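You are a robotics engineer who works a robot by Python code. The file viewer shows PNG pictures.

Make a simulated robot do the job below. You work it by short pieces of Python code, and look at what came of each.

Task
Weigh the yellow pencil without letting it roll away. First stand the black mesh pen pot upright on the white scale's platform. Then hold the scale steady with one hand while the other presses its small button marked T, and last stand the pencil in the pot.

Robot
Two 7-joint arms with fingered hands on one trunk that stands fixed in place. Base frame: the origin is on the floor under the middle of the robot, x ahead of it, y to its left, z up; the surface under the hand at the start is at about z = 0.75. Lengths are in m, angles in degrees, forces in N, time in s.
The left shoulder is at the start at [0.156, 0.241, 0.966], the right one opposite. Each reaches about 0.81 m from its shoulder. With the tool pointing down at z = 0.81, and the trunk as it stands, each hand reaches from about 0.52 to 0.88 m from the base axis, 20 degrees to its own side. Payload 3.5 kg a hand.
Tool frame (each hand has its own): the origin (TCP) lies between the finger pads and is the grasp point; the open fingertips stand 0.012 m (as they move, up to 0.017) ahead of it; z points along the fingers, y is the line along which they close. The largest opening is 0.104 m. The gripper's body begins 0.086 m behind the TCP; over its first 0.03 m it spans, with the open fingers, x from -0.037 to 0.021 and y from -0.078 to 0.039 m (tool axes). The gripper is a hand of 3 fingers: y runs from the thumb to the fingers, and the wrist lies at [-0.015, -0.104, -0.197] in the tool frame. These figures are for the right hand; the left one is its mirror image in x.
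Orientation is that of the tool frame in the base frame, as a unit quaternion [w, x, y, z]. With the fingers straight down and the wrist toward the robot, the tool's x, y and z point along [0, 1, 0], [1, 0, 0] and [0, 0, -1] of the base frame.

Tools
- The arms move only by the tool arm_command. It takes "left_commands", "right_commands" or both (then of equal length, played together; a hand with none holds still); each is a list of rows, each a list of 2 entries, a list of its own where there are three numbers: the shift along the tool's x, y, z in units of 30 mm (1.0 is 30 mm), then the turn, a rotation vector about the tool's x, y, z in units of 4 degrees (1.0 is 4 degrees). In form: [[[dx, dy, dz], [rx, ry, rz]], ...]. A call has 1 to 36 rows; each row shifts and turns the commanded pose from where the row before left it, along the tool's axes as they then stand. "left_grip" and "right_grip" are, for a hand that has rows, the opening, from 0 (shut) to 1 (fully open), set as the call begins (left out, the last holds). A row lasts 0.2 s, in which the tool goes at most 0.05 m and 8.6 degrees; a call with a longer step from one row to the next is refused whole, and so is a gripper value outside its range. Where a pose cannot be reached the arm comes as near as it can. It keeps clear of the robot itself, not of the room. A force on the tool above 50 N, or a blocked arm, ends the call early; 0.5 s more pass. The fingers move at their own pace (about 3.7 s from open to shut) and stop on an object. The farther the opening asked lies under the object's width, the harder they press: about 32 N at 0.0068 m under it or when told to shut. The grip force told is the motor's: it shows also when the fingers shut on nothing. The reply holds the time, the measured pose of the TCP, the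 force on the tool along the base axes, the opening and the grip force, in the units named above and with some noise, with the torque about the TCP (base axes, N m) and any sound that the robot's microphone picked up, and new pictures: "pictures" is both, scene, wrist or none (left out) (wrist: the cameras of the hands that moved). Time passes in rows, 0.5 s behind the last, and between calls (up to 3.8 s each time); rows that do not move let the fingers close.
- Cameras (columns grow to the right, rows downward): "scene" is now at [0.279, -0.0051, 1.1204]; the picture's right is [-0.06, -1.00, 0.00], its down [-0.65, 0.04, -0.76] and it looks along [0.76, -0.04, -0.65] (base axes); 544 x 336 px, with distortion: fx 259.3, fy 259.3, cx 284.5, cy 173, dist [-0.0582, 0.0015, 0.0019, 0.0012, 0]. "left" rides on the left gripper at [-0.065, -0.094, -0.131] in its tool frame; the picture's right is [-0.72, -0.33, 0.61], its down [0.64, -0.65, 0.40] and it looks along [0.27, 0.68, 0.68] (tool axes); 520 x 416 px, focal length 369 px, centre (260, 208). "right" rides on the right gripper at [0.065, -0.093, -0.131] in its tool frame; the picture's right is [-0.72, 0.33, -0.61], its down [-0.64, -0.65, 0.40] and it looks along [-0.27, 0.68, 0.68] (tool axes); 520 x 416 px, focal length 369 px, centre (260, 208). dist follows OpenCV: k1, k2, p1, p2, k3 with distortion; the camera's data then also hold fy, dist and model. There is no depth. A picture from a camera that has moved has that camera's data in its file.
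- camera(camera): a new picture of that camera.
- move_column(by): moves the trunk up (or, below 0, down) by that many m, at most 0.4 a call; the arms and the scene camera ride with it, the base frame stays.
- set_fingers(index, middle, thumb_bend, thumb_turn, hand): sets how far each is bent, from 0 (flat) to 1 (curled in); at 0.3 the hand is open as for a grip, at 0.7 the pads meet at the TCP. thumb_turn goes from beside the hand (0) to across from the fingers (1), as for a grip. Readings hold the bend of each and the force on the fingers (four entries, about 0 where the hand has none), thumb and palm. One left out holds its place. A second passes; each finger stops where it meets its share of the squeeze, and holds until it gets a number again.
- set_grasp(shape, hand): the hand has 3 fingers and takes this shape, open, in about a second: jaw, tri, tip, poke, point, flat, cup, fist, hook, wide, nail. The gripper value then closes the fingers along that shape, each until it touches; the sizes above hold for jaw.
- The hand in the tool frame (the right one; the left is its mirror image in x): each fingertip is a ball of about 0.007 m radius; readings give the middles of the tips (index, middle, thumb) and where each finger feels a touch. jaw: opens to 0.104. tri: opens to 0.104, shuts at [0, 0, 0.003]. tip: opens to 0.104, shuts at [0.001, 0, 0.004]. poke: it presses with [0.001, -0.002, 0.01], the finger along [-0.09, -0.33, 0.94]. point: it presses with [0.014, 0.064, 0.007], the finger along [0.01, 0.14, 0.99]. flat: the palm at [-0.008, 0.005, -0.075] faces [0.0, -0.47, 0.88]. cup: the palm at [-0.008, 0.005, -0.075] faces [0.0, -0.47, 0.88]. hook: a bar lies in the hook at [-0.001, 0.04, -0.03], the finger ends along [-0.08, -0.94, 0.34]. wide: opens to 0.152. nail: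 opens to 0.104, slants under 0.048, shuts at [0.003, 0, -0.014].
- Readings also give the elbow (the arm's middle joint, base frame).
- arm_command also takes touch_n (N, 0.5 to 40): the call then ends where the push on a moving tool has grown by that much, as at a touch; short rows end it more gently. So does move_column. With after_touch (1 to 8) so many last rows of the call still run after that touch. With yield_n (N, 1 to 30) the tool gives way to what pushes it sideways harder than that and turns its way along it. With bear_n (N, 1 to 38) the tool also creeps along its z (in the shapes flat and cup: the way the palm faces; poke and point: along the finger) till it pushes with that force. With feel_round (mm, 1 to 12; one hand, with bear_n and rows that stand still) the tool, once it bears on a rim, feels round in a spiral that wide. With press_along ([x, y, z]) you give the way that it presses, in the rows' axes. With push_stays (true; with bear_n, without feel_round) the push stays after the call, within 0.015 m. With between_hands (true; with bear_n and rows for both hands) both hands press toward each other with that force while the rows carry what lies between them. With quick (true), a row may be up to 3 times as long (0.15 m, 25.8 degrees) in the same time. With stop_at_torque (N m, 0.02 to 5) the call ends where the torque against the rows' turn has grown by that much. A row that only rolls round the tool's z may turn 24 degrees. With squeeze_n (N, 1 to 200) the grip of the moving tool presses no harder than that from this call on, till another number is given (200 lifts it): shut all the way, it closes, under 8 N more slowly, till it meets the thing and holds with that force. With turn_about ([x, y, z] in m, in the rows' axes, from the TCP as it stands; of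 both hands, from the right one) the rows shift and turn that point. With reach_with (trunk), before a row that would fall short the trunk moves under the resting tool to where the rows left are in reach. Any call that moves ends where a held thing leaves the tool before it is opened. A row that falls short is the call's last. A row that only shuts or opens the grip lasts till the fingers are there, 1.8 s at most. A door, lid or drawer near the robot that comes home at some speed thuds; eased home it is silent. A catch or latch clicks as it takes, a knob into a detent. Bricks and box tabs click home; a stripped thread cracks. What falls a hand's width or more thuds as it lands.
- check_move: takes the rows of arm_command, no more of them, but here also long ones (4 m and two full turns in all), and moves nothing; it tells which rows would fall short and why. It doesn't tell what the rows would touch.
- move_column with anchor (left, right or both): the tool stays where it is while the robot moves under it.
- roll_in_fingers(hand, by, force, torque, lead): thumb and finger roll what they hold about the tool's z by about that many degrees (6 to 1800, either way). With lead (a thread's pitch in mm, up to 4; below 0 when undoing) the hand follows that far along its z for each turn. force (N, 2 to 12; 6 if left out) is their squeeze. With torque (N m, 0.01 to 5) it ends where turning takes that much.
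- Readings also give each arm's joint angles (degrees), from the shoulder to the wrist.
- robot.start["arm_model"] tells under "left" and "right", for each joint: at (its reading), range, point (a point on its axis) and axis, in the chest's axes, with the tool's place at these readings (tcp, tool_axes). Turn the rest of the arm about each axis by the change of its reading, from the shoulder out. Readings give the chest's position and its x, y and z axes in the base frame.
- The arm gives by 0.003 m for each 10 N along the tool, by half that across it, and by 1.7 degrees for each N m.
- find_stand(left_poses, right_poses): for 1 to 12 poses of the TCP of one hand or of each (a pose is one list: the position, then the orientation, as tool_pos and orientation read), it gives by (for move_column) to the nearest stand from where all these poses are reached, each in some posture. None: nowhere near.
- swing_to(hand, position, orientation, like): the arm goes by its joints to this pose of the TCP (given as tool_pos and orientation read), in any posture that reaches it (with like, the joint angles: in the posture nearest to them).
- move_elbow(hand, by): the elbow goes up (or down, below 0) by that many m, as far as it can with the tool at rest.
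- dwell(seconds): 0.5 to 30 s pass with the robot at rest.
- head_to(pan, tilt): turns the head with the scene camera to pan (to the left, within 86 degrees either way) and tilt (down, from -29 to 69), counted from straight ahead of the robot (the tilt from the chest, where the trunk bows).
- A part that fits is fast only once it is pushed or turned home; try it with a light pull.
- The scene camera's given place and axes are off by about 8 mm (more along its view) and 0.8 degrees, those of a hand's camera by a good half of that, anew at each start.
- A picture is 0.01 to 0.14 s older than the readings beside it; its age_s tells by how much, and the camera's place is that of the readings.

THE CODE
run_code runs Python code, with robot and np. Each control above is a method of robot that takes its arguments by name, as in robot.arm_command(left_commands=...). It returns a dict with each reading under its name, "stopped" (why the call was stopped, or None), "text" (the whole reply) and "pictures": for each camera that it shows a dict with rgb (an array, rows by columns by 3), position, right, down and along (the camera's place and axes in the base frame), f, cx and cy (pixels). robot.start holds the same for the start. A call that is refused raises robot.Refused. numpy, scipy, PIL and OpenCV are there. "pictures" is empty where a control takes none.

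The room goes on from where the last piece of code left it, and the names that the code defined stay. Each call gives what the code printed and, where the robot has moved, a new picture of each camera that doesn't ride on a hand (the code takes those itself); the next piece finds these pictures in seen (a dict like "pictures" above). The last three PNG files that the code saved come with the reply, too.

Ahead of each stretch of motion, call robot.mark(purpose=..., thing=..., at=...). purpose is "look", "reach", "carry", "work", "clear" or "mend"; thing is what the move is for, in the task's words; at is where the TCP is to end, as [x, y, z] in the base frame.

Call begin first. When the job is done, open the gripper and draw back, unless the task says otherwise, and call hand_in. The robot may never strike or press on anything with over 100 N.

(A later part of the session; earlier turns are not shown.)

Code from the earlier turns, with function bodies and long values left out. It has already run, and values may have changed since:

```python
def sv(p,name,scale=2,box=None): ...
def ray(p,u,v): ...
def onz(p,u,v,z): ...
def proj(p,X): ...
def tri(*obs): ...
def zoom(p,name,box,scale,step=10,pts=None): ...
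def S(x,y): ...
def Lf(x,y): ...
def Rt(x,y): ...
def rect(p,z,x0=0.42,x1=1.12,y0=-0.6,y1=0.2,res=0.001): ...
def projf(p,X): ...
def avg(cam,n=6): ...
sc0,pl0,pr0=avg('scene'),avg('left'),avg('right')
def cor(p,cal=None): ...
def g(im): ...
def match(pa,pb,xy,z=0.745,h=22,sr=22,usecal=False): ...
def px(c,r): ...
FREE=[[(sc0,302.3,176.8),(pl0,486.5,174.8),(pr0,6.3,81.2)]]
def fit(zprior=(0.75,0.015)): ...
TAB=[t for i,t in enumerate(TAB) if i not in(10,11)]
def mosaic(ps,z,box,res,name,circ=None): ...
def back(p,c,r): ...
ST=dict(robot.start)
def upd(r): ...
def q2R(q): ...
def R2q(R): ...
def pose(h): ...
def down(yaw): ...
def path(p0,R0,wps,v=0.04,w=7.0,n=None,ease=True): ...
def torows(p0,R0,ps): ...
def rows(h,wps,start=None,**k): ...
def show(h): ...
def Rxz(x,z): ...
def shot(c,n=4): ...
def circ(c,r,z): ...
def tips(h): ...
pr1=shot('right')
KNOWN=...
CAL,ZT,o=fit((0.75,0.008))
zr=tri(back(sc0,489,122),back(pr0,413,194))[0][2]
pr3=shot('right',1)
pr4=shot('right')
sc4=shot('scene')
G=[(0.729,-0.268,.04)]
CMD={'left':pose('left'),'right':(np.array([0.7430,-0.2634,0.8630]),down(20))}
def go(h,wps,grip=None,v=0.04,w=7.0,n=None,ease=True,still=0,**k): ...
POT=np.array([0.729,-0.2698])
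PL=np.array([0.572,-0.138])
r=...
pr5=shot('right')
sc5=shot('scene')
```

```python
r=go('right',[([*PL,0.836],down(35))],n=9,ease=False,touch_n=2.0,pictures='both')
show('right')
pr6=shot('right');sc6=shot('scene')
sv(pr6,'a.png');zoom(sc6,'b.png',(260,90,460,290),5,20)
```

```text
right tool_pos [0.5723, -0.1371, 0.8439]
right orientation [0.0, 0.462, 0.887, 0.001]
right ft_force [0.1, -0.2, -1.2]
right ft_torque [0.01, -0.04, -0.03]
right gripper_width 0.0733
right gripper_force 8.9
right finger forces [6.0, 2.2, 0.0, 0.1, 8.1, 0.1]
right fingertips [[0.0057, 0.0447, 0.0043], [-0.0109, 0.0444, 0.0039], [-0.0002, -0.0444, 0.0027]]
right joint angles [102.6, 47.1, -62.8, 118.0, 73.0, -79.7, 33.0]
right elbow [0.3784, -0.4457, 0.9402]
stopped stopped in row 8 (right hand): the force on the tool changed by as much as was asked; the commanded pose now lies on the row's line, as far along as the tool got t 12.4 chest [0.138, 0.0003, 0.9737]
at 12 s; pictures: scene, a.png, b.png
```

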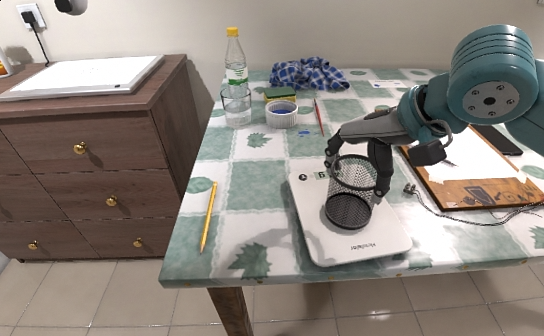

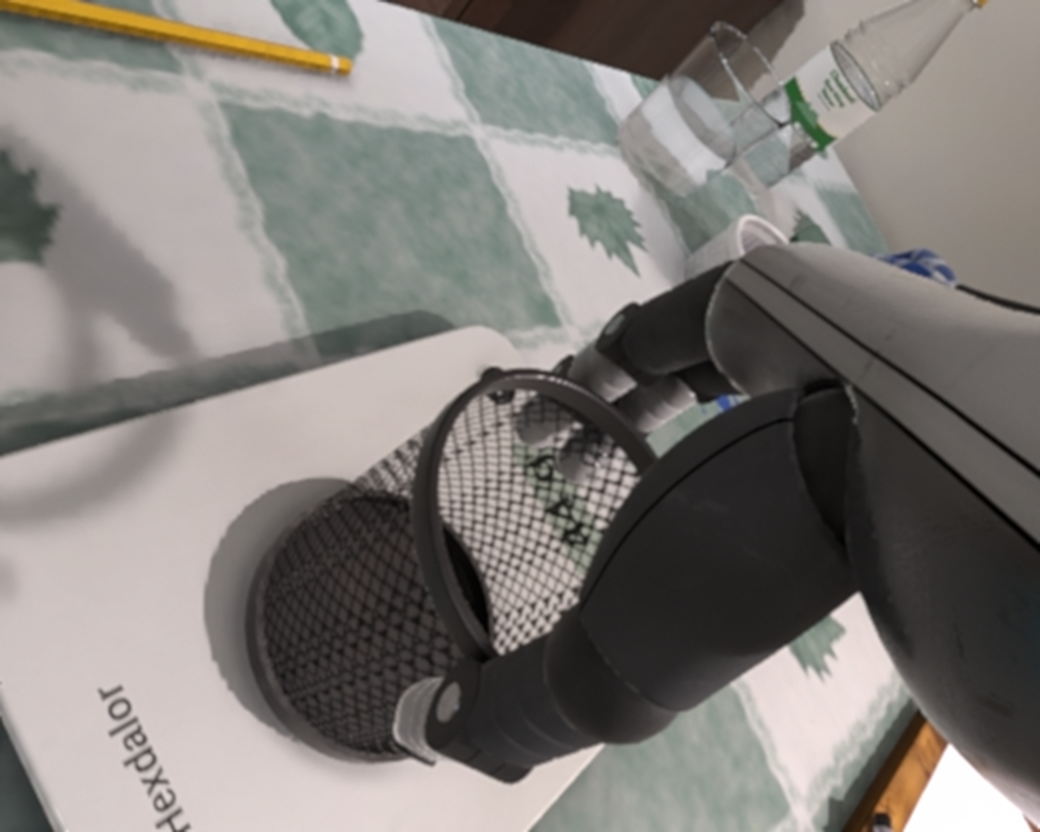

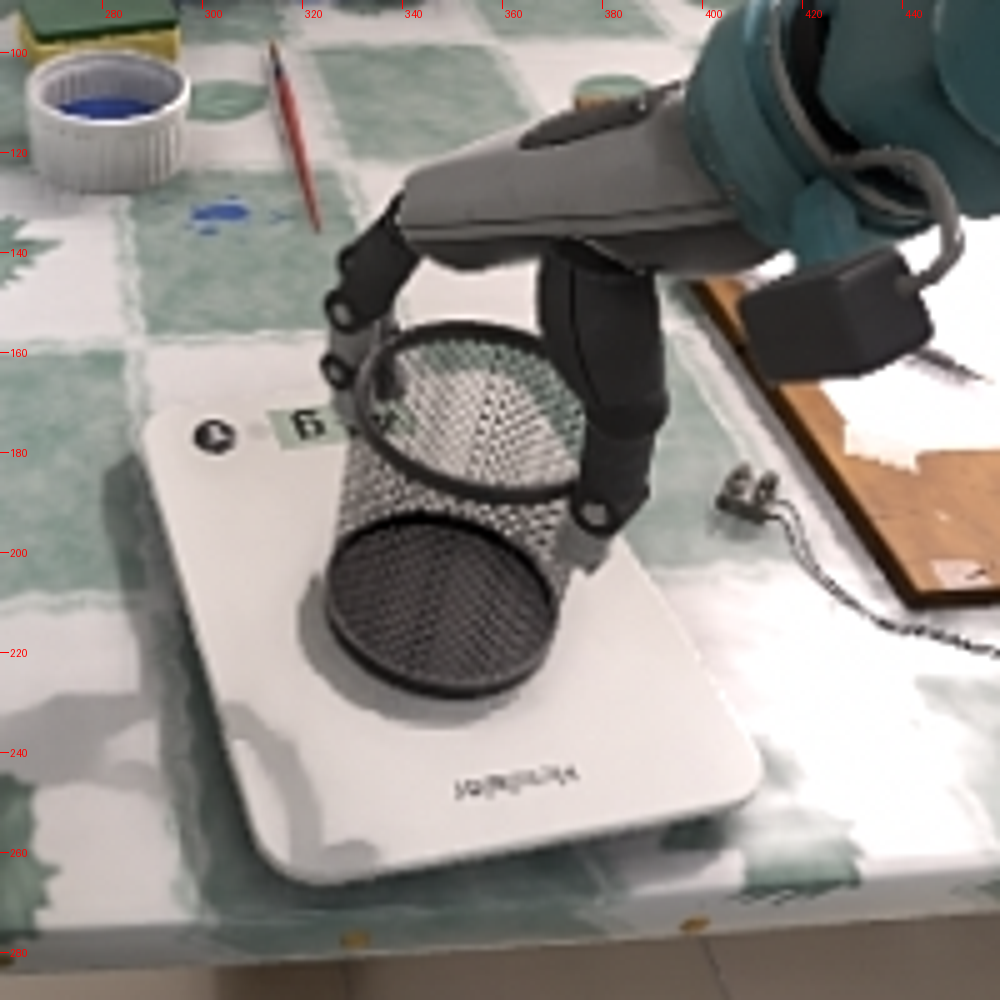

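```python
def addm(lst,thr=0.85):
    for pa,pb,cs in lst:
        for c in cs:
            m=match(pa,pb,c,z=ZT,usecal=True,sr=12)
            print(pa['cam'],pb['cam'],c,m and m[1:])
            if m and m[1]>thr: TAB.append(m[0])
addm(((pr6,pl0,[(0.84,0.025),(0.757,0.087),(0.6,0.085)]),(pr4,pr1,[(0.868,-0.097),(0.915,-0.18)]),(pr4,sc4,[(0.868,-0.097),(0.76,-0.172)])))
CAL,ZT,o=fit((0.75,0.008))
print('T',tri(*[(cor(p),u,v) for p,u,v in FREE[0]]))
ZS=ZT+0.018
mosaic([sc0,pr0,pr4],ZS,(0.62,0.73,-0.24,-0.12),0.00025,'a.png')
mosaic([sc0,pl0,pr6],ZS,(0.62,0.73,-0.14,-0.02),0.00025,'b.png')
zoom(pr4,'c.png',(0,170,110,350),5,20)
```

```text
right left (0.84, 0.025) (0.9813240766525269, (np.float64(-0.0037), np.float64(-0.0021)))
right left (0.757, 0.087) (0.9809121489524841, (np.float64(-0.0032), np.float64(-0.0026)))
right left (0.6, 0.085) (0.9659106135368347, (np.float64(-0.0017), np.float64(-0.0031)))
right right (0.868, -0.097) (0.992963969707489, (np.float64(0.0021), np.float64(0.0006)))
right right (0.915, -0.18) (0.9945659637451172, (np.float64(0.0027), np.float64(0.0004)))
right scene (0.868, -0.097) (0.9442179203033447, (np.float64(0.0024), np.float64(0.0004)))
right scene (0.76, -0.172) (0.9537953734397888, (np.float64(0.001), np.float64(0.0002)))
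z 0.7497201972576695 0.0020249748569965173 cost 13.810348350298103 93
{'scene': (array([ 5.1,  0.2, -0.8]), array([-0.24,  0.2 ,  0.2 ])), 'left': (array([-2.8, -3.9, -1.6]), array([0.09, 0.01, 0.87])), 'right': (array([ -1.1,  -0.9, -10.3]), array([-0.07,  0.14,  0.42]))}
T (array([ 0.6701, -0.0699,  0.7687]), [0.0002, 0.0002, 0.0001])
at 12 s; pictures: a.png, b.png, c.png
```

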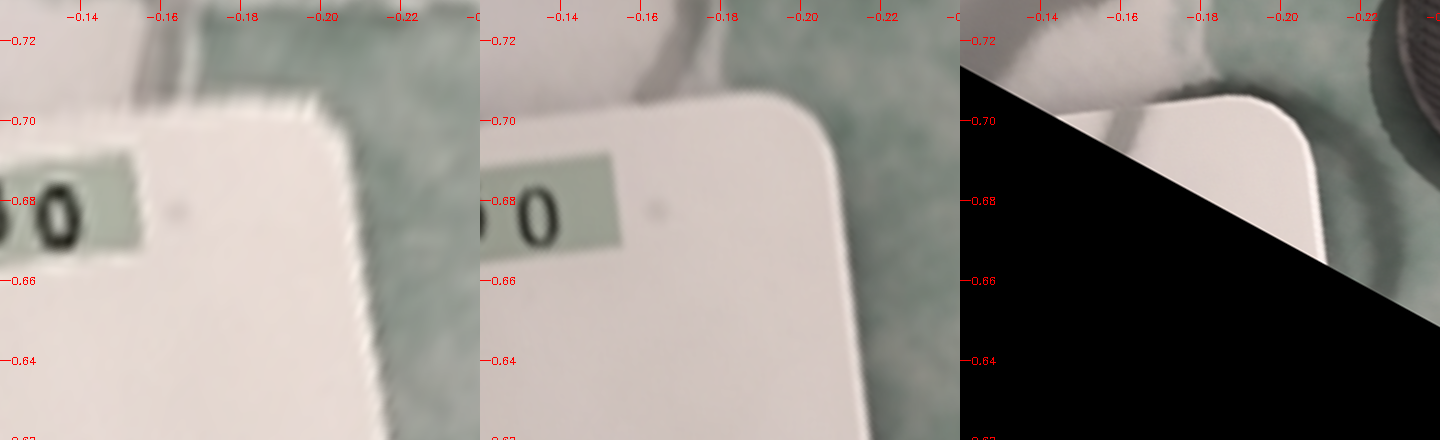

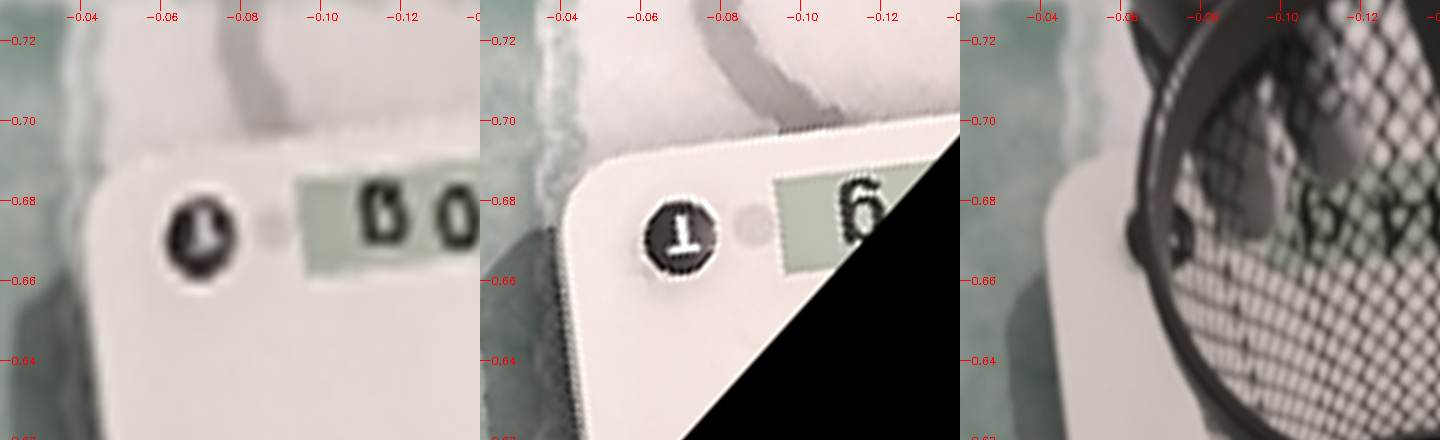

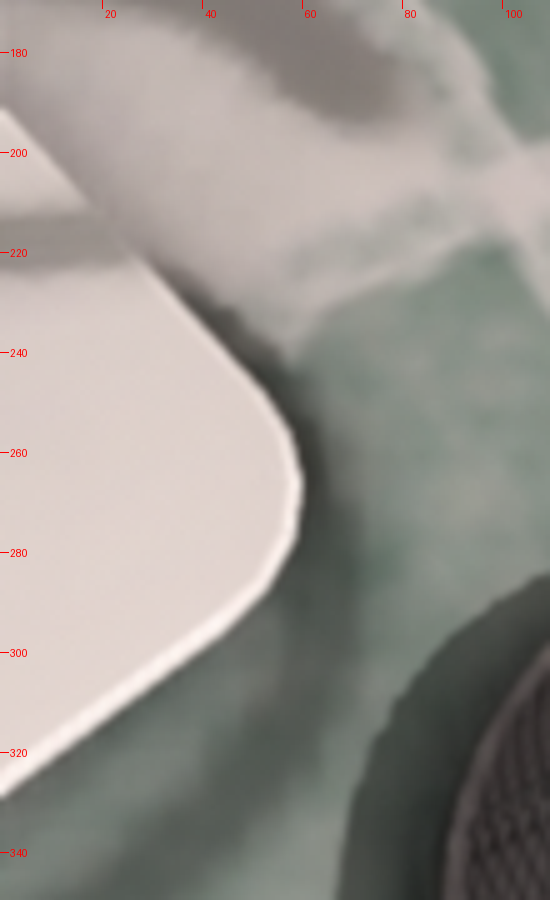

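```python
def go2(wl,wr,n,gl=None,gr=None,check=False,vl=0.04,vr=0.04,**k):
    pl_=path(*CMD['left'],wl,n=n,v=vl);pr_=path(*CMD['right'],wr,n=n,v=vr)
    a=dict(left_commands=torows(*CMD['left'],pl_),right_commands=torows(*CMD['right'],pr_))
    if check: return robot.check_move(**a)
    if gl is not None:a['left_grip']=gl
    if gr is not None:a['right_grip']=gr
    r=upd(robot.arm_command(**a,**k))
    if r['stopped']: CMD['left']=pose('left');CMD['right']=pose('right')
    else: CMD['left']=pl_[-1];CMD['right']=pr_[-1]
    return r
CMD['right']=(np.array([*PL,0.8442]),down(35))
RH=down(52);C=np.array([0.709,-0.206,0.766]);H=C+RH.apply([0.028,0.0025,0]);print(H)
TB=np.array([0.6703,-0.0699,0.769]);RL=down(-50);TP=TB-RL.apply([-0.001,-0.002,0.01]);print(TP)
wl=[([TP[0]-.02,TP[1]+.03,0.87],RL),([TP[0],TP[1],0.812],None)]
wr=[([*PL,0.895],down(35)),([0.63,-0.165,0.905],down(44)),([H[0]-.003,H[1],0.865],RH),([H[0],H[1],0.792],None)]
c=go2(wl,wr,14,check=True);print(c['text'])
assert 'every row is in reach' in c['text']
robot.mark(purpose='clear',thing='black mesh pen pot',at=[*PL,0.895])
r=go('right',[],grip=0.93,still=1);print(ST['right_gripper_width'],ST['right_tool_pos'])
robot.mark(purpose='reach',thing='white scale and its button marked T',at=H.tolist())
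r=upd(robot.set_grasp(shape='poke',hand='left'))
r=go2(wl,wr,14,pictures='both')
show('right');show('left')
pr7=shot('right');sc7=shot('scene');pl7=shot('left')
sv(pr7,'a.png');sv(pl7,'b.png');zoom(sc7,'c.png',(240,80,440,280),5,20)
```

```text
[ 0.68847485 -0.18679145  0.766     ]
[ 0.67235162 -0.0707893   0.779     ]
every row is in reach
left fingertips at the last pose, as now bent (base frame): [[0.705, -0.119, 0.809], [0.719, -0.109, 0.808], [0.635, -0.025, 0.81]]
right fingertips at the last pose, as now bent (base frame): [[0.71, -0.147, 0.787], [0.724, -0.158, 0.787], [0.661, -0.221, 0.788]]
0.0969 [0.5724, -0.1371, 0.8439]
right tool_pos [0.6876, -0.1852, 0.7908]
right orientation [-0.001, 0.325, 0.946, 0.002]
right ft_force [0.0, 0.4, -0.1]
right ft_torque [-0.01, -0.03, -0.01]
right gripper_width 0.0969
right gripper_force 0.0
right finger forces [0.1, 0.1, 0.1, 0.0, 0.0, 0.0]
right fingertips [[0.0055, 0.0551, 0.0041], [-0.0111, 0.0557, 0.0038], [0.0001, -0.0554, 0.0023]]
right joint angles [96.7, 38.8, -59.4, 80.1, 84.3, -72.0, -16.5]
right elbow [0.3993, -0.4105, 0.9122]
stopped None t 18.6 chest [0.138, 0.0003, 0.9736]
left tool_pos [0.6728, -0.0681, 0.8118]
left orientation [-0.002, 0.94, 0.342, 0.002]
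left ft_force [-0.9, 0.5, -0.9]
left ft_torque [-0.01, -0.01, 0.01]
left gripper_width 0.0
left gripper_force 0.0
left finger forces [0.1, 0.0, 0.0, 0.0, 0.1, 0.1]
left fingertips [[-0.0021, 0.0018, 0.0034], [0.0095, -0.0029, -0.047], [-0.0063, -0.0031, -0.0402]]
left joint angles [112.3, 6.7, -80.5, 68.4, 78.4, -62.6, 12.6]
left elbow [0.4614, 0.2454, 0.964]
stopped None t 18.6 chest [0.138, 0.0003, 0.9736]
at 19 s; pictures: scene, a.png, b.png, c.png
```

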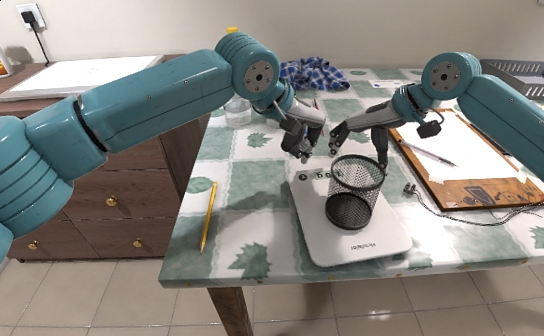

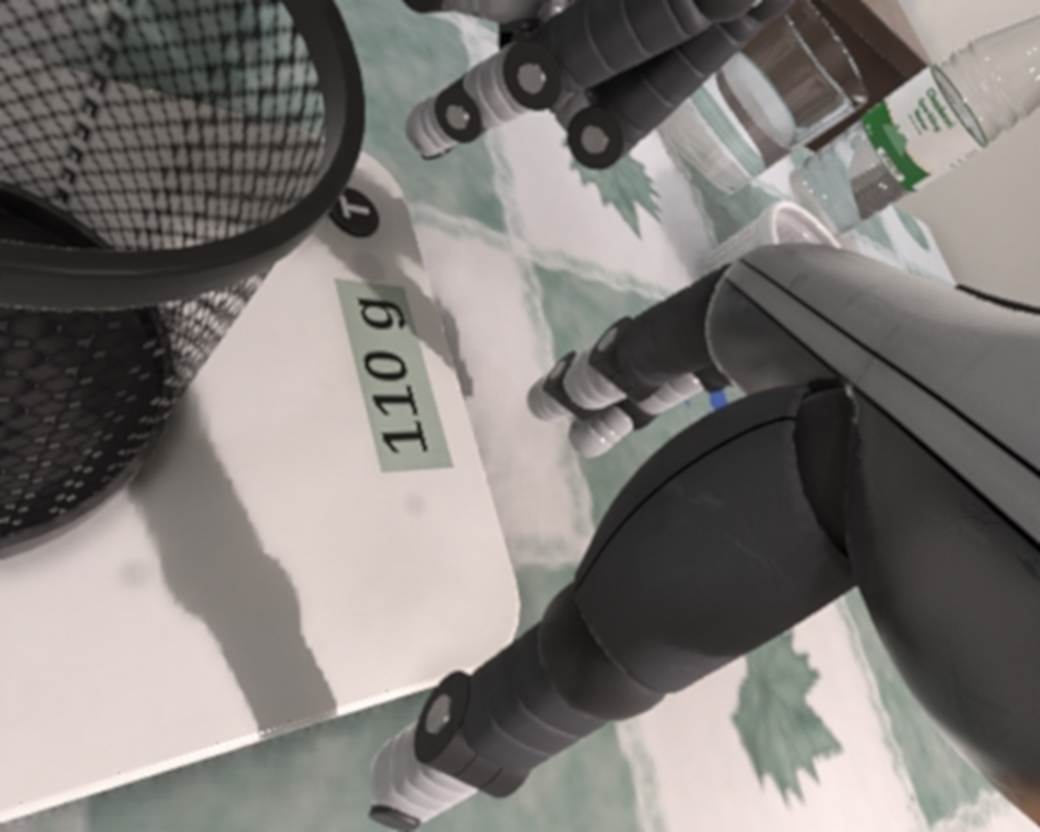

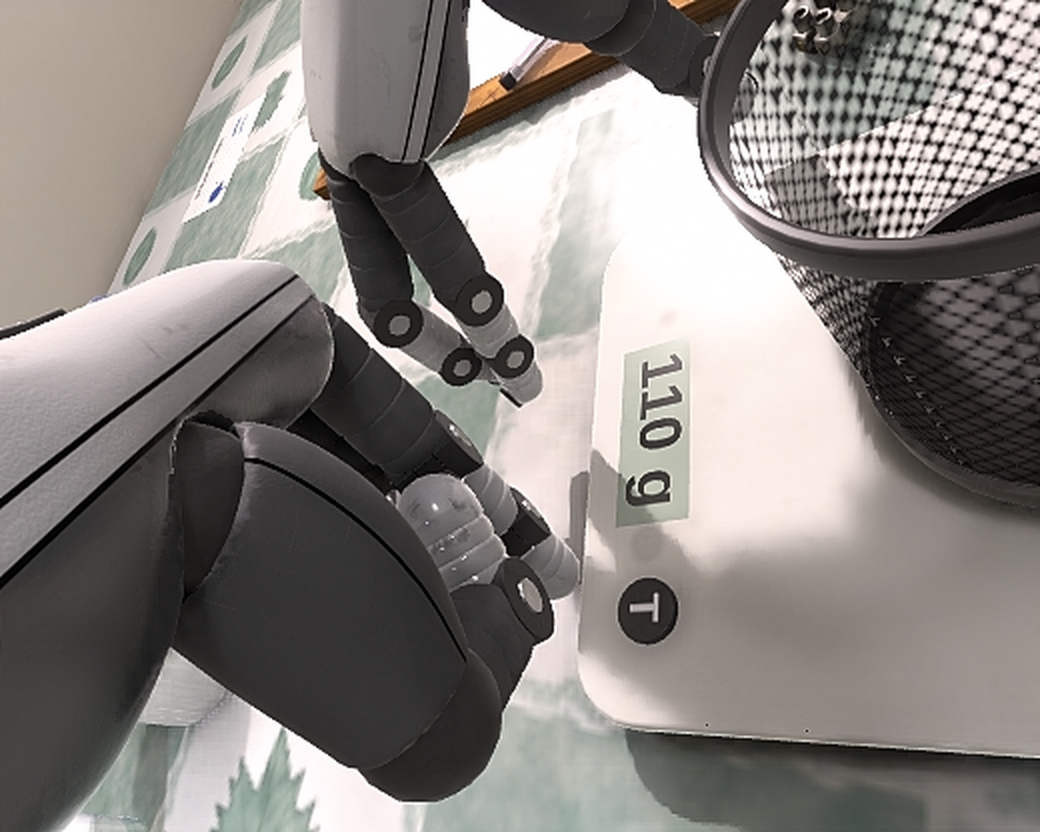

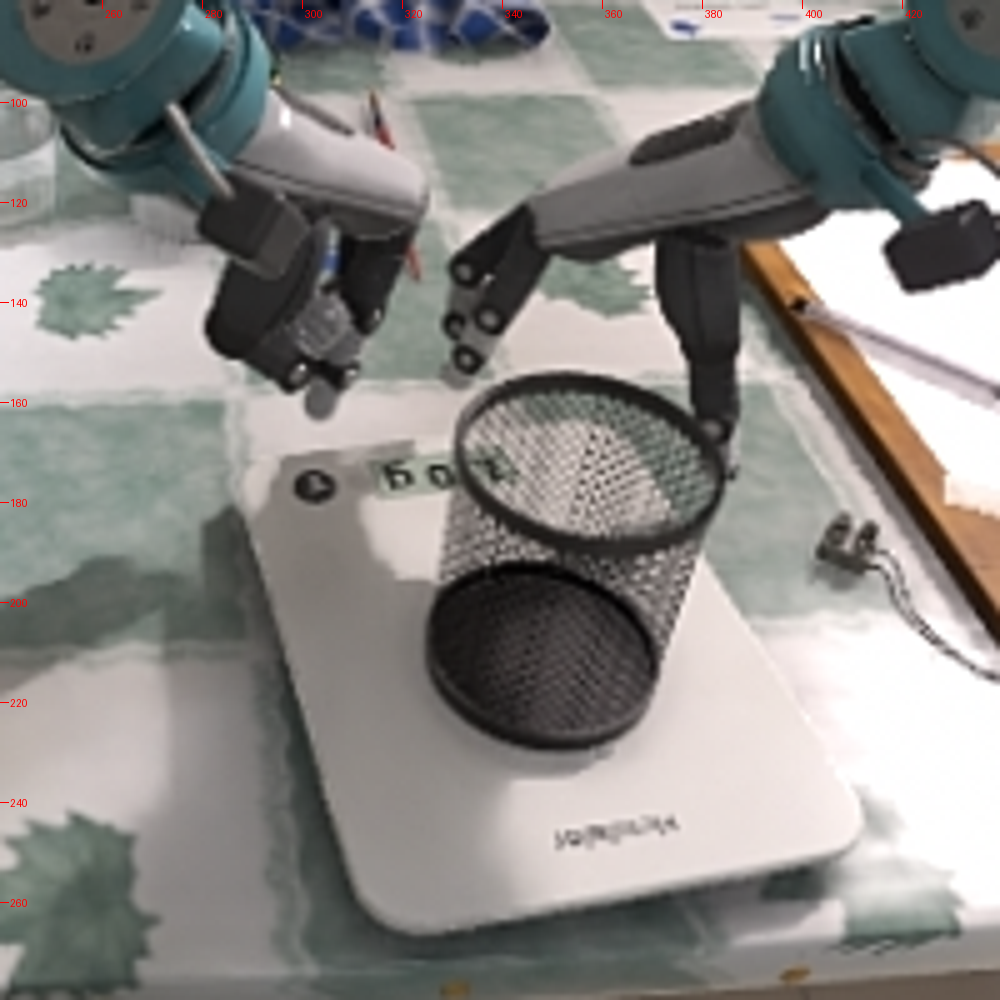

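```python
def h2(p,x,y): return (p,x/2-.5,y/2-.5)
FREE[0]=FREE[0][:3]+[h2(pl7,646,610),h2(pr7,356,211)]
FREE+= [[h2(pl7,616,527),h2(pr7,406,286)],[h2(pl7,689,517),h2(pr7,335,279)],[h2(pl7,690,339),h2(pr7,382,472)],[h2(pl7,625,353),h2(pr7,454,467)]]
KNOWN+=[((*h2(pl7,553,571),3.0),tips('left')[0]),((*h2(pr7,430,132),2.5),tips('left')[0]),((sc7,303.4,160.0,1.0),tips('left')[0])]
CAL,ZT,o=fit((0.75,0.008));print(o.fun.round(1)[-61:])
for F in FREE: print(tri(*[(cor(p),u,v) for p,u,v in F]))
ZS=np.mean([tri(*[(cor(p),u,v) for p,u,v in F])[0][2] for F in FREE[1:]])
mosaic([pr7,pl7],ZS,(0.61,0.73,-0.24,-0.02),0.0003,'a.png')
mosaic([pr0,sc0],ZS,(0.61,0.73,-0.24,-0.02),0.0003,'b.png')
```

```text
z 0.7496566409914374 0.0011303685272011162 cost 15.411678639171095 119
{'scene': (array([ 5.9,  0.2, -0.2]), array([-0.24,  0.15,  0.22])), 'left': (array([-0.4, -5. , -2. ]), array([ 0.04, -0.2 ,  0.97])), 'right': (array([ -0.9,  -0.7, -10.3]), array([-0.07,  0.1 ,  0.46]))}
[-0.  -0.3  0.1  0.3 -0.2 -0.1  0.1 -0.3 -0.4  0.8 -0.4 -0.1 -0.3  0.1
  0.1 -0.   0.2  0.   0.1 -0.   0.2 -0.   0.3 -0.   0.3 -0.   0.6 -0.4
  0.3  0.2 -0.1 -0.6 -0.  -0.5  0.  -0.2  0.  -0.   0.   0.1  0.1  0.6
  1.2  0.  -0.  -0.4  0.2  0.4 -0.1 -1.7 -0.4  0.1 -0.6  2.8 -0.3 -0.2
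 -2.1 -0.2  0.3  1.3 -0. ]
(array([ 0.6694, -0.0701,  0.7697]), [0.0005, 0.0003, 0.0001, 0.0001, 0.0004])
(array([ 0.6838, -0.0933,  0.7692]), [0.0002, 0.0002])
(array([ 0.6603, -0.0965,  0.7688]), [0.0, 0.0])
(array([ 0.6683, -0.1547,  0.7672]), [0.0001, 0.0001])
(array([ 0.6909, -0.1526,  0.7687]), [0.0001, 0.0001])
at 19 s; pictures: a.png, b.png
```

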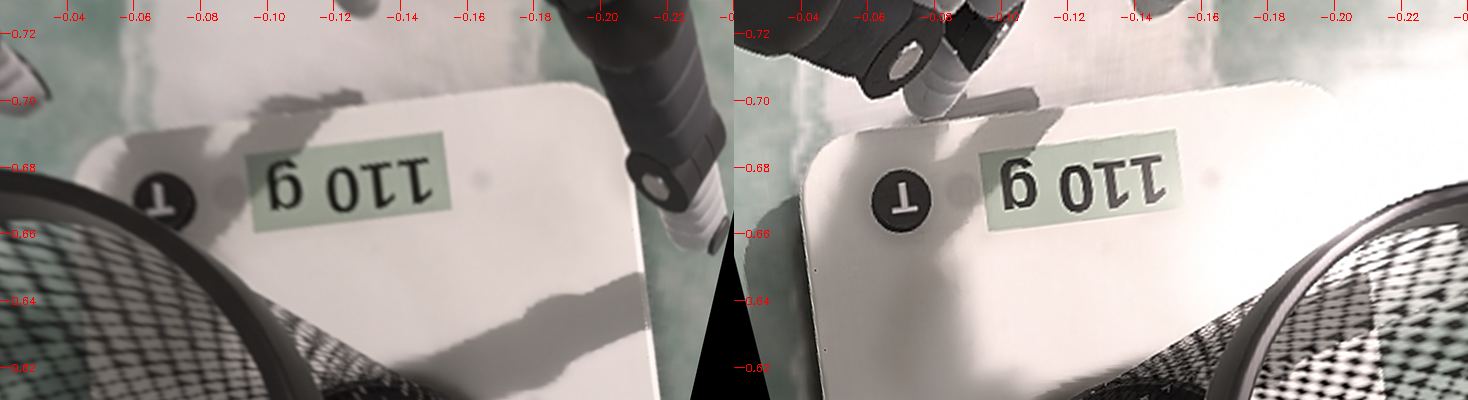

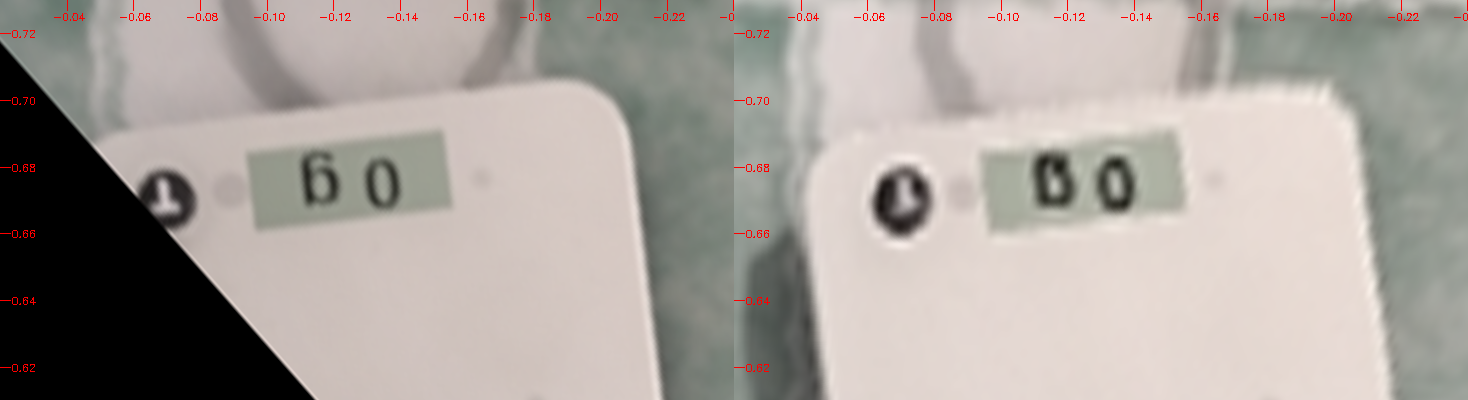

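```python
H=np.array([0.708,-0.206,0.766])+RH.apply([0.028,0.0025,0])
robot.mark(purpose='work',thing='white scale (hold it steady)',at=H.tolist())
off=CMD['right'][0]-pose('right')[0];print(off)
r=go('right',[(H+off*[.6,.6,1],RH)],grip=0.82,n=4,pictures='wrist')
show('right')
r=go('right',[],grip=0.56,still=1,squeeze_n=5,pictures='both')
print(r['text'])
pr8=shot('right',2);sc8=shot('scene',2);pl8=shot('left',2)
sv(pr8,'a.png');sv(pl8,'b.png');mosaic([pr8,pl8],ZS,(0.61,0.73,-0.24,-0.02),0.0003,'c.png')
```

```text
[ 0.00087485 -0.00159145  0.0012    ]
right tool_pos [0.6888, -0.1874, 0.7657]
right orientation [-0.002, 0.325, 0.946, 0.001]
right ft_force [0.2, 0.4, 0.0]
right ft_torque [0.0, 0.0, 0.01]
right gripper_width 0.0853
right gripper_force 0.0
right finger forces [0.0, 0.1, 0.0, 0.0, 0.1, 0.0]
right fingertips [[0.0062, 0.051, 0.0032], [-0.0113, 0.049, 0.0038], [0.0002, -0.0504, 0.0033]]
right joint angles [94.7, 39.4, -61.2, 79.9, 84.3, -68.6, -17.8]
right elbow [0.3933, -0.4136, 0.9016]
stopped None t 19.8 chest [0.1378, 0.0003, 0.9742]
time: 21.0
left_tool_pos: [0.673, -0.0681, 0.8116]
left_orientation: [-0.002, 0.94, 0.342, 0.002]
left_ft_force: [0.6, -0.2, 0.1]
left_mean force: [0.08, -0.2, 0.03]
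left_ft_torque: [-0.03, 0.01, -0.01]
left_gripper_width: 0.0
left_gripper_force: 0.1
left_shape: poke
left_bend: [0.71, 0.93, 1.0, 1.0]
left_finger forces: [0.0, 0.0, 0.0, 0.0, 0.0, 0.0]
left_fingertips: [[-0.0021, 0.0018, 0.0034], [0.0095, -0.0029, -0.047], [-0.0063, -0.0031, -0.0402]]
left_joint angles: [112.2, 6.7, -80.6, 68.3, 78.4, -62.5, 12.6]
left_elbow: [0.4586, 0.2472, 0.9683]
right_tool_pos: [0.6885, -0.1876, 0.7662]
right_orientation: [-0.002, 0.325, 0.946, 0.001]
right_ft_force: [1.4, -0.9, -0.1]
right_mean force: [0.69, -0.27, 0.05]
right_ft_torque: [0.02, 0.01, 0.01]
right_gripper_width: 0.0624
right_gripper_force: 5.4
right_shape: jaw
right_bend: [0.46, 0.47, 0.46, 1.0]
right_finger forces: [3.0, 0.0, 0.0, 0.1, 2.7, 0.0]
right_fingertips: [[0.0054, 0.0394, 0.0038], [-0.0114, 0.0379, 0.0039], [-0.0016, -0.0392, 0.0022]]
right_touch: [[0.0084, 0.0348, 0.0032], -, [0.0046, -0.0348, 0.0034]]
right_joint angles: [94.7, 39.4, -61.2, 79.8, 84.2, -68.6, -17.9]
right_elbow: [0.3933, -0.4136, 0.9016]
right joints allow a turn about the tool's z of: [120.0, -50.0]
trunk travel left (down, up): [-0.068, 0.686]
chest position: [0.138, 0.0002, 0.9742]
chest axes: [[0.9243, 0.0, -0.3816], [0.0, 1.0, 0.0001], [0.3816, -0.0001, 0.9243]]
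head pan, tilt: [-3.1, 40.7]
at 21 s; pictures: scene, a.png, b.png, c.png
```

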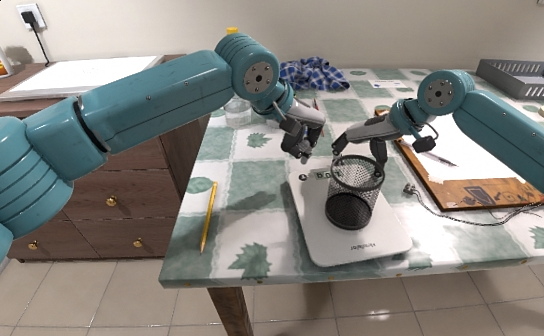

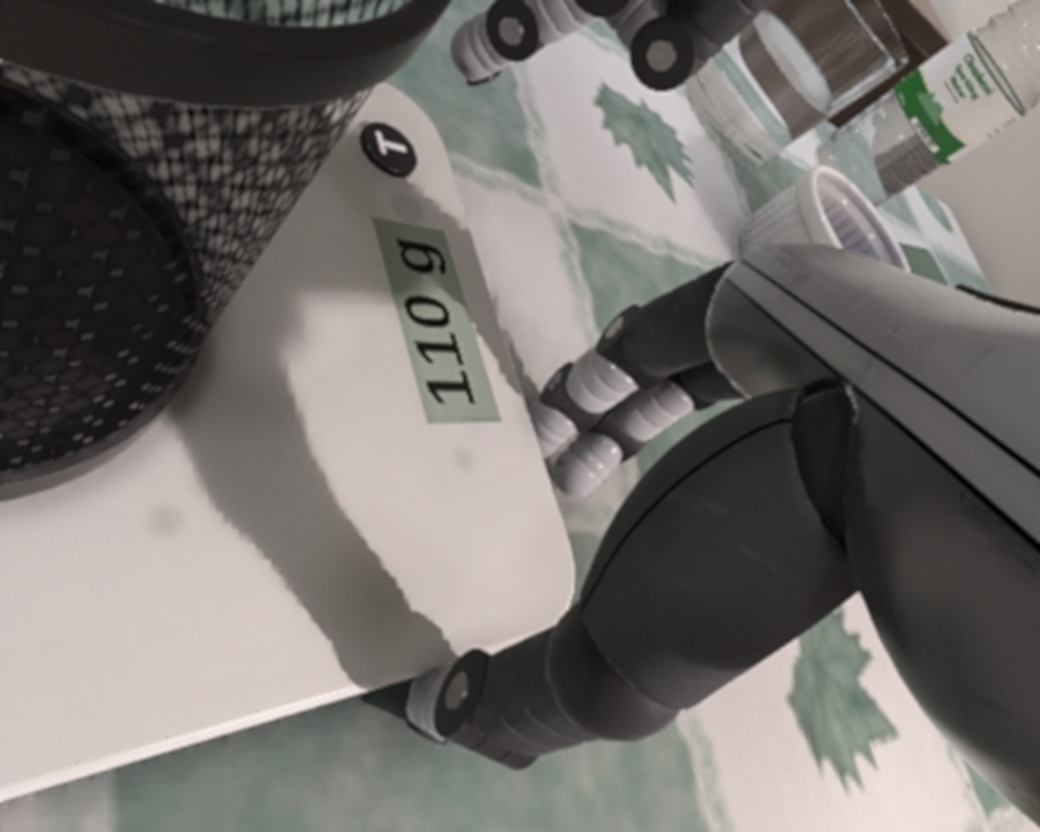

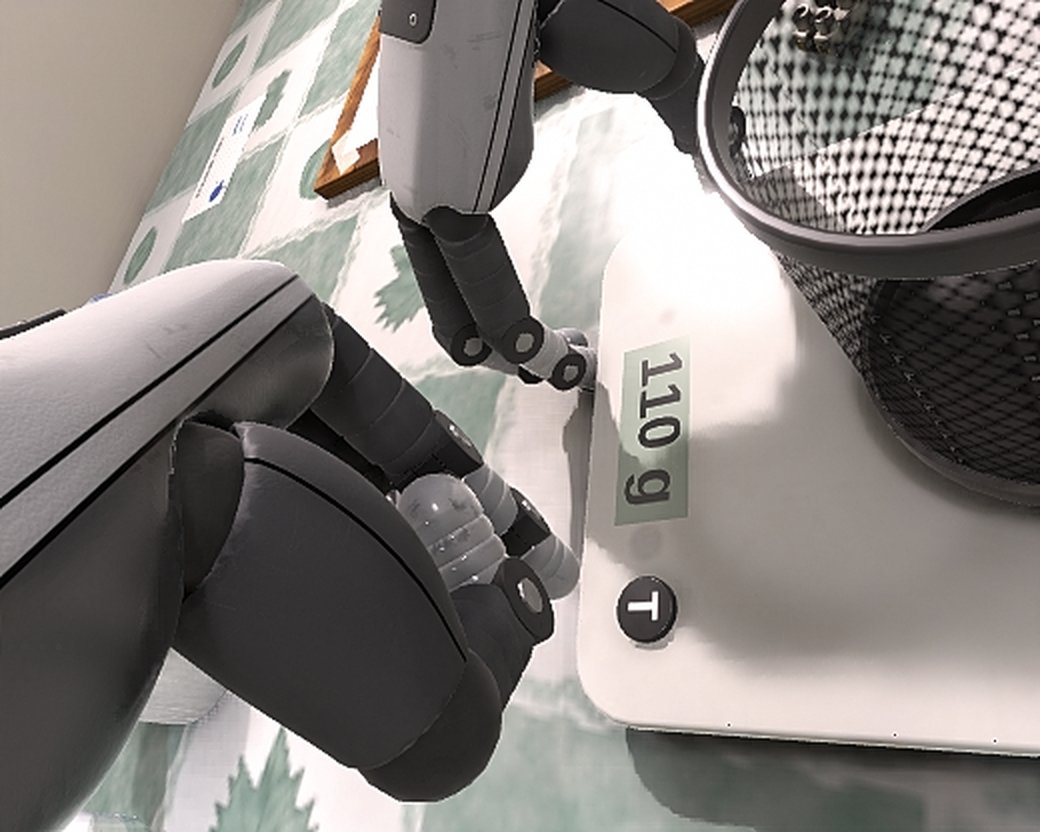

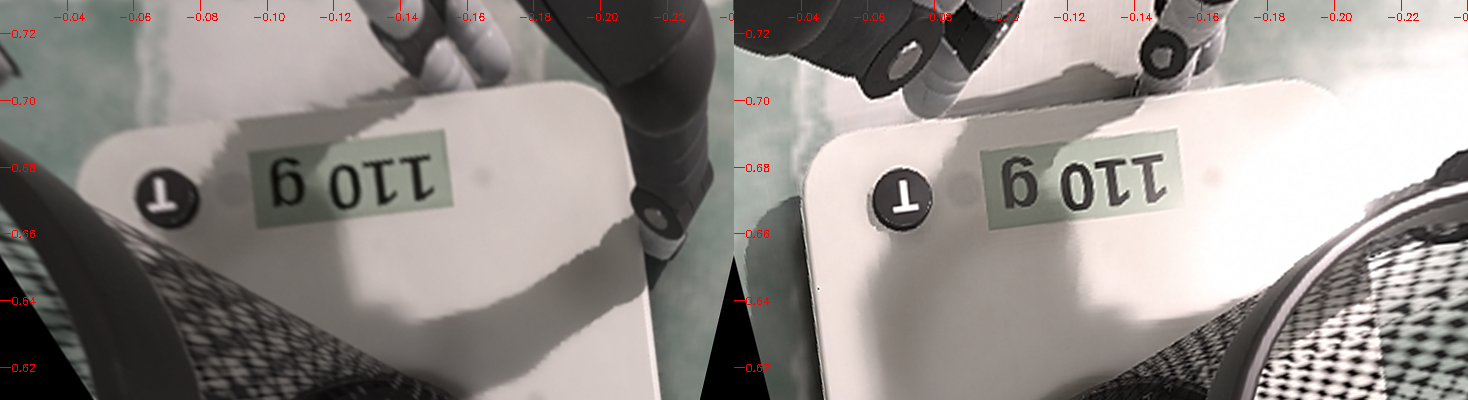

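```python
TB=np.array([0.6694,-0.0701,0.7703]);TP=TB-RL.apply([-0.0017,0.0005,0.0104]);print(TP)
off=(CMD['left'][0]-pose('left')[0])*[.6,.6,1];print(off)
robot.mark(purpose='work',thing='small button marked T',at=TP.tolist())
r=go2([(TP+off+[0,0,0.006],RL)],[CMD['right']],4,gr=0.53,squeeze_n=8,pictures='wrist')
show('left');show('right')
sv(r['pictures']['left'],'a.png')
e=TP-pose('left')[0];print(e)
assert np.linalg.norm(e[:2])<0.003 and ST['right_finger forces'][0]>2 and ST['right_finger forces'][4]>2
p0=CMD['left'][0]
rw=torows(*CMD['left'],path(*CMD['left'],[(p0+[e[0]*.7,e[1]*.7,-0.003],RL),(p0+[e[0]*.7,e[1]*.7,-0.014],RL)],n=11,ease=False))
rw+=[[[0,0,0],[0,0,0]],[[0,0,-.25],[0,0,0]],[[0,0,-.4],[0,0,0]]]
r=upd(robot.arm_command(left_commands=rw,touch_n=5,after_touch=3,pictures='both'));CMD['left']=(pose('left')[0],RL)
print(r['text'])
sv(r['pictures']['left'],'b.png');sv(shot('right',1),'c.png')
```

```text
[ 0.67038088 -0.06862424  0.7807    ]
[-0.00038903 -0.00161358  0.0004    ]
left tool_pos [0.6717, -0.0706, 0.7869]
left orientation [-0.002, 0.94, 0.342, 0.002]
left ft_force [1.2, 0.3, 0.9]
left ft_torque [0.03, 0.02, 0.02]
left gripper_width 0.0
left gripper_force 0.1
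left finger forces [0.0, 0.0, 0.1, 0.0, 0.0, 0.1]
left fingertips [[-0.0021, 0.0018, 0.0034], [0.0095, -0.0029, -0.047], [-0.0063, -0.0031, -0.0402]]
left joint angles [109.7, 6.9, -81.6, 69.1, 76.2, -60.5, 13.4]
left elbow [0.4589, 0.2504, 0.9561]
stopped None t 22.3 chest [0.138, 0.0003, 0.9742]
right tool_pos [0.6887, -0.1875, 0.7663]
right orientation [-0.002, 0.325, 0.946, 0.001]
right ft_force [2.8, -0.5, 0.3]
right ft_torque [-0.04, -0.01, 0.0]
right gripper_width 0.0502
right gripper_force 1.5
right finger forces [2.3, 0.0, 0.0, 0.0, 1.6, 0.0]
right fingertips [[0.0048, 0.0329, 0.0045], [-0.0107, 0.0325, 0.0039], [-0.0014, -0.0321, 0.0028]]
right joint angles [94.7, 39.4, -61.2, 79.8, 84.2, -68.5, -17.9]
right elbow [0.3933, -0.4136, 0.9016]
stopped None t 22.3 chest [0.138, 0.0003, 0.9742]
[-0.00131912  0.00197576 -0.0062    ]
Traceback (most recent call last):
  File "code19", line 9, in <module>
    assert np.linalg.norm(e[:2])<0.003 and ST['right_finger forces'][0]>2 and ST['right_finger forces'][4]>2
           ^^^^^^^^^^^^^^^^^^^^^^^^^^^^^^^^^^^^^^^^^^^^^^^^^^^^^^^^^^^^^^^^^^^^^^^^^^^^^^^^^^^^^^^^^^^^^^^^^
AssertionError
at 22 s; pictures: scene, a.png
```

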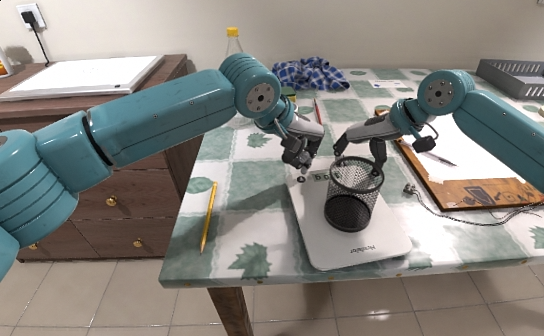

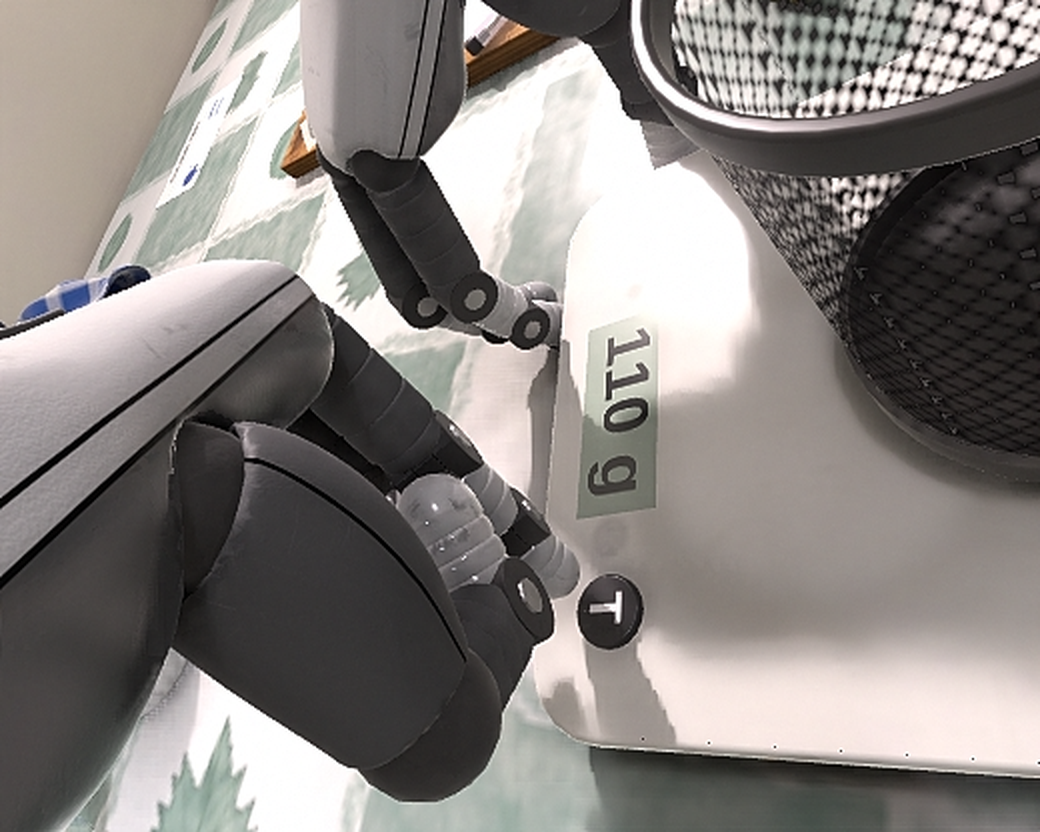

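```python
print(r['text'])
pr9=shot('right',2);sc9=shot('scene',2);pl9=shot('left',2)
sv(pr9,'a.png');mosaic([sc0,sc9],ZS,(0.44,0.73,-0.26,-0.02),0.0005,'b.png');mosaic([pr9,pl9],ZS,(0.61,0.73,-0.24,-0.02),0.0003,'c.png')
print(onz(cor(pl9),609/2-.5,610/2-.5,.7703),onz(cor(pl8),645/2-.5,608/2-.5,.7703))
```

```text
time: 22.3
left_tool_pos: [0.6717, -0.0706, 0.7869]
left_orientation: [-0.002, 0.94, 0.342, 0.002]
left_ft_force: [1.2, 0.3, 0.9]
left_ft_torque: [0.03, 0.02, 0.02]
left_gripper_width: 0.0
left_gripper_force: 0.1
left_shape: poke
left_bend: [0.71, 0.93, 1.0, 1.0]
left_finger forces: [0.0, 0.0, 0.1, 0.0, 0.0, 0.1]
left_fingertips: [[-0.0021, 0.0018, 0.0034], [0.0095, -0.0029, -0.047], [-0.0063, -0.0031, -0.0402]]
left_joint angles: [109.7, 6.9, -81.6, 69.1, 76.2, -60.5, 13.4]
left_elbow: [0.4589, 0.2504, 0.9561]
right_tool_pos: [0.6887, -0.1875, 0.7663]
right_orientation: [-0.002, 0.325, 0.946, 0.001]
right_ft_force: [2.8, -0.5, 0.3]
right_ft_torque: [-0.04, -0.01, 0.0]
right_gripper_width: 0.0502
right_gripper_force: 1.5
right_shape: jaw
right_bend: [0.5, 0.51, 0.51, 1.0]
right_finger forces: [2.3, 0.0, 0.0, 0.0, 1.6, 0.0]
right_fingertips: [[0.0048, 0.0329, 0.0045], [-0.0107, 0.0325, 0.0039], [-0.0014, -0.0321, 0.0028]]
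right_touch: [[0.0089, 0.0287, 0.0045], -, [0.0041, -0.0279, 0.003]]
right_joint angles: [94.7, 39.4, -61.2, 79.8, 84.2, -68.5, -17.9]
right_elbow: [0.3933, -0.4136, 0.9016]
left joints allow a turn about the tool's z of: [40.0, -90.0]
right joints allow a turn about the tool's z of: [160.0, -50.0]
trunk travel left (down, up): [-0.068, 0.686]
chest position: [0.138, 0.0003, 0.9742]
chest axes: [[0.9243, 0.0, -0.3816], [0.0, 1.0, 0.0], [0.3816, 0.0, 0.9243]]
head pan, tilt: [-3.1, 40.7]
[ 0.66312969 -0.06911239  0.7703    ] [ 0.6695122  -0.07029819  0.7703    ]
at 22 s; pictures: a.png, b.png, c.png
```

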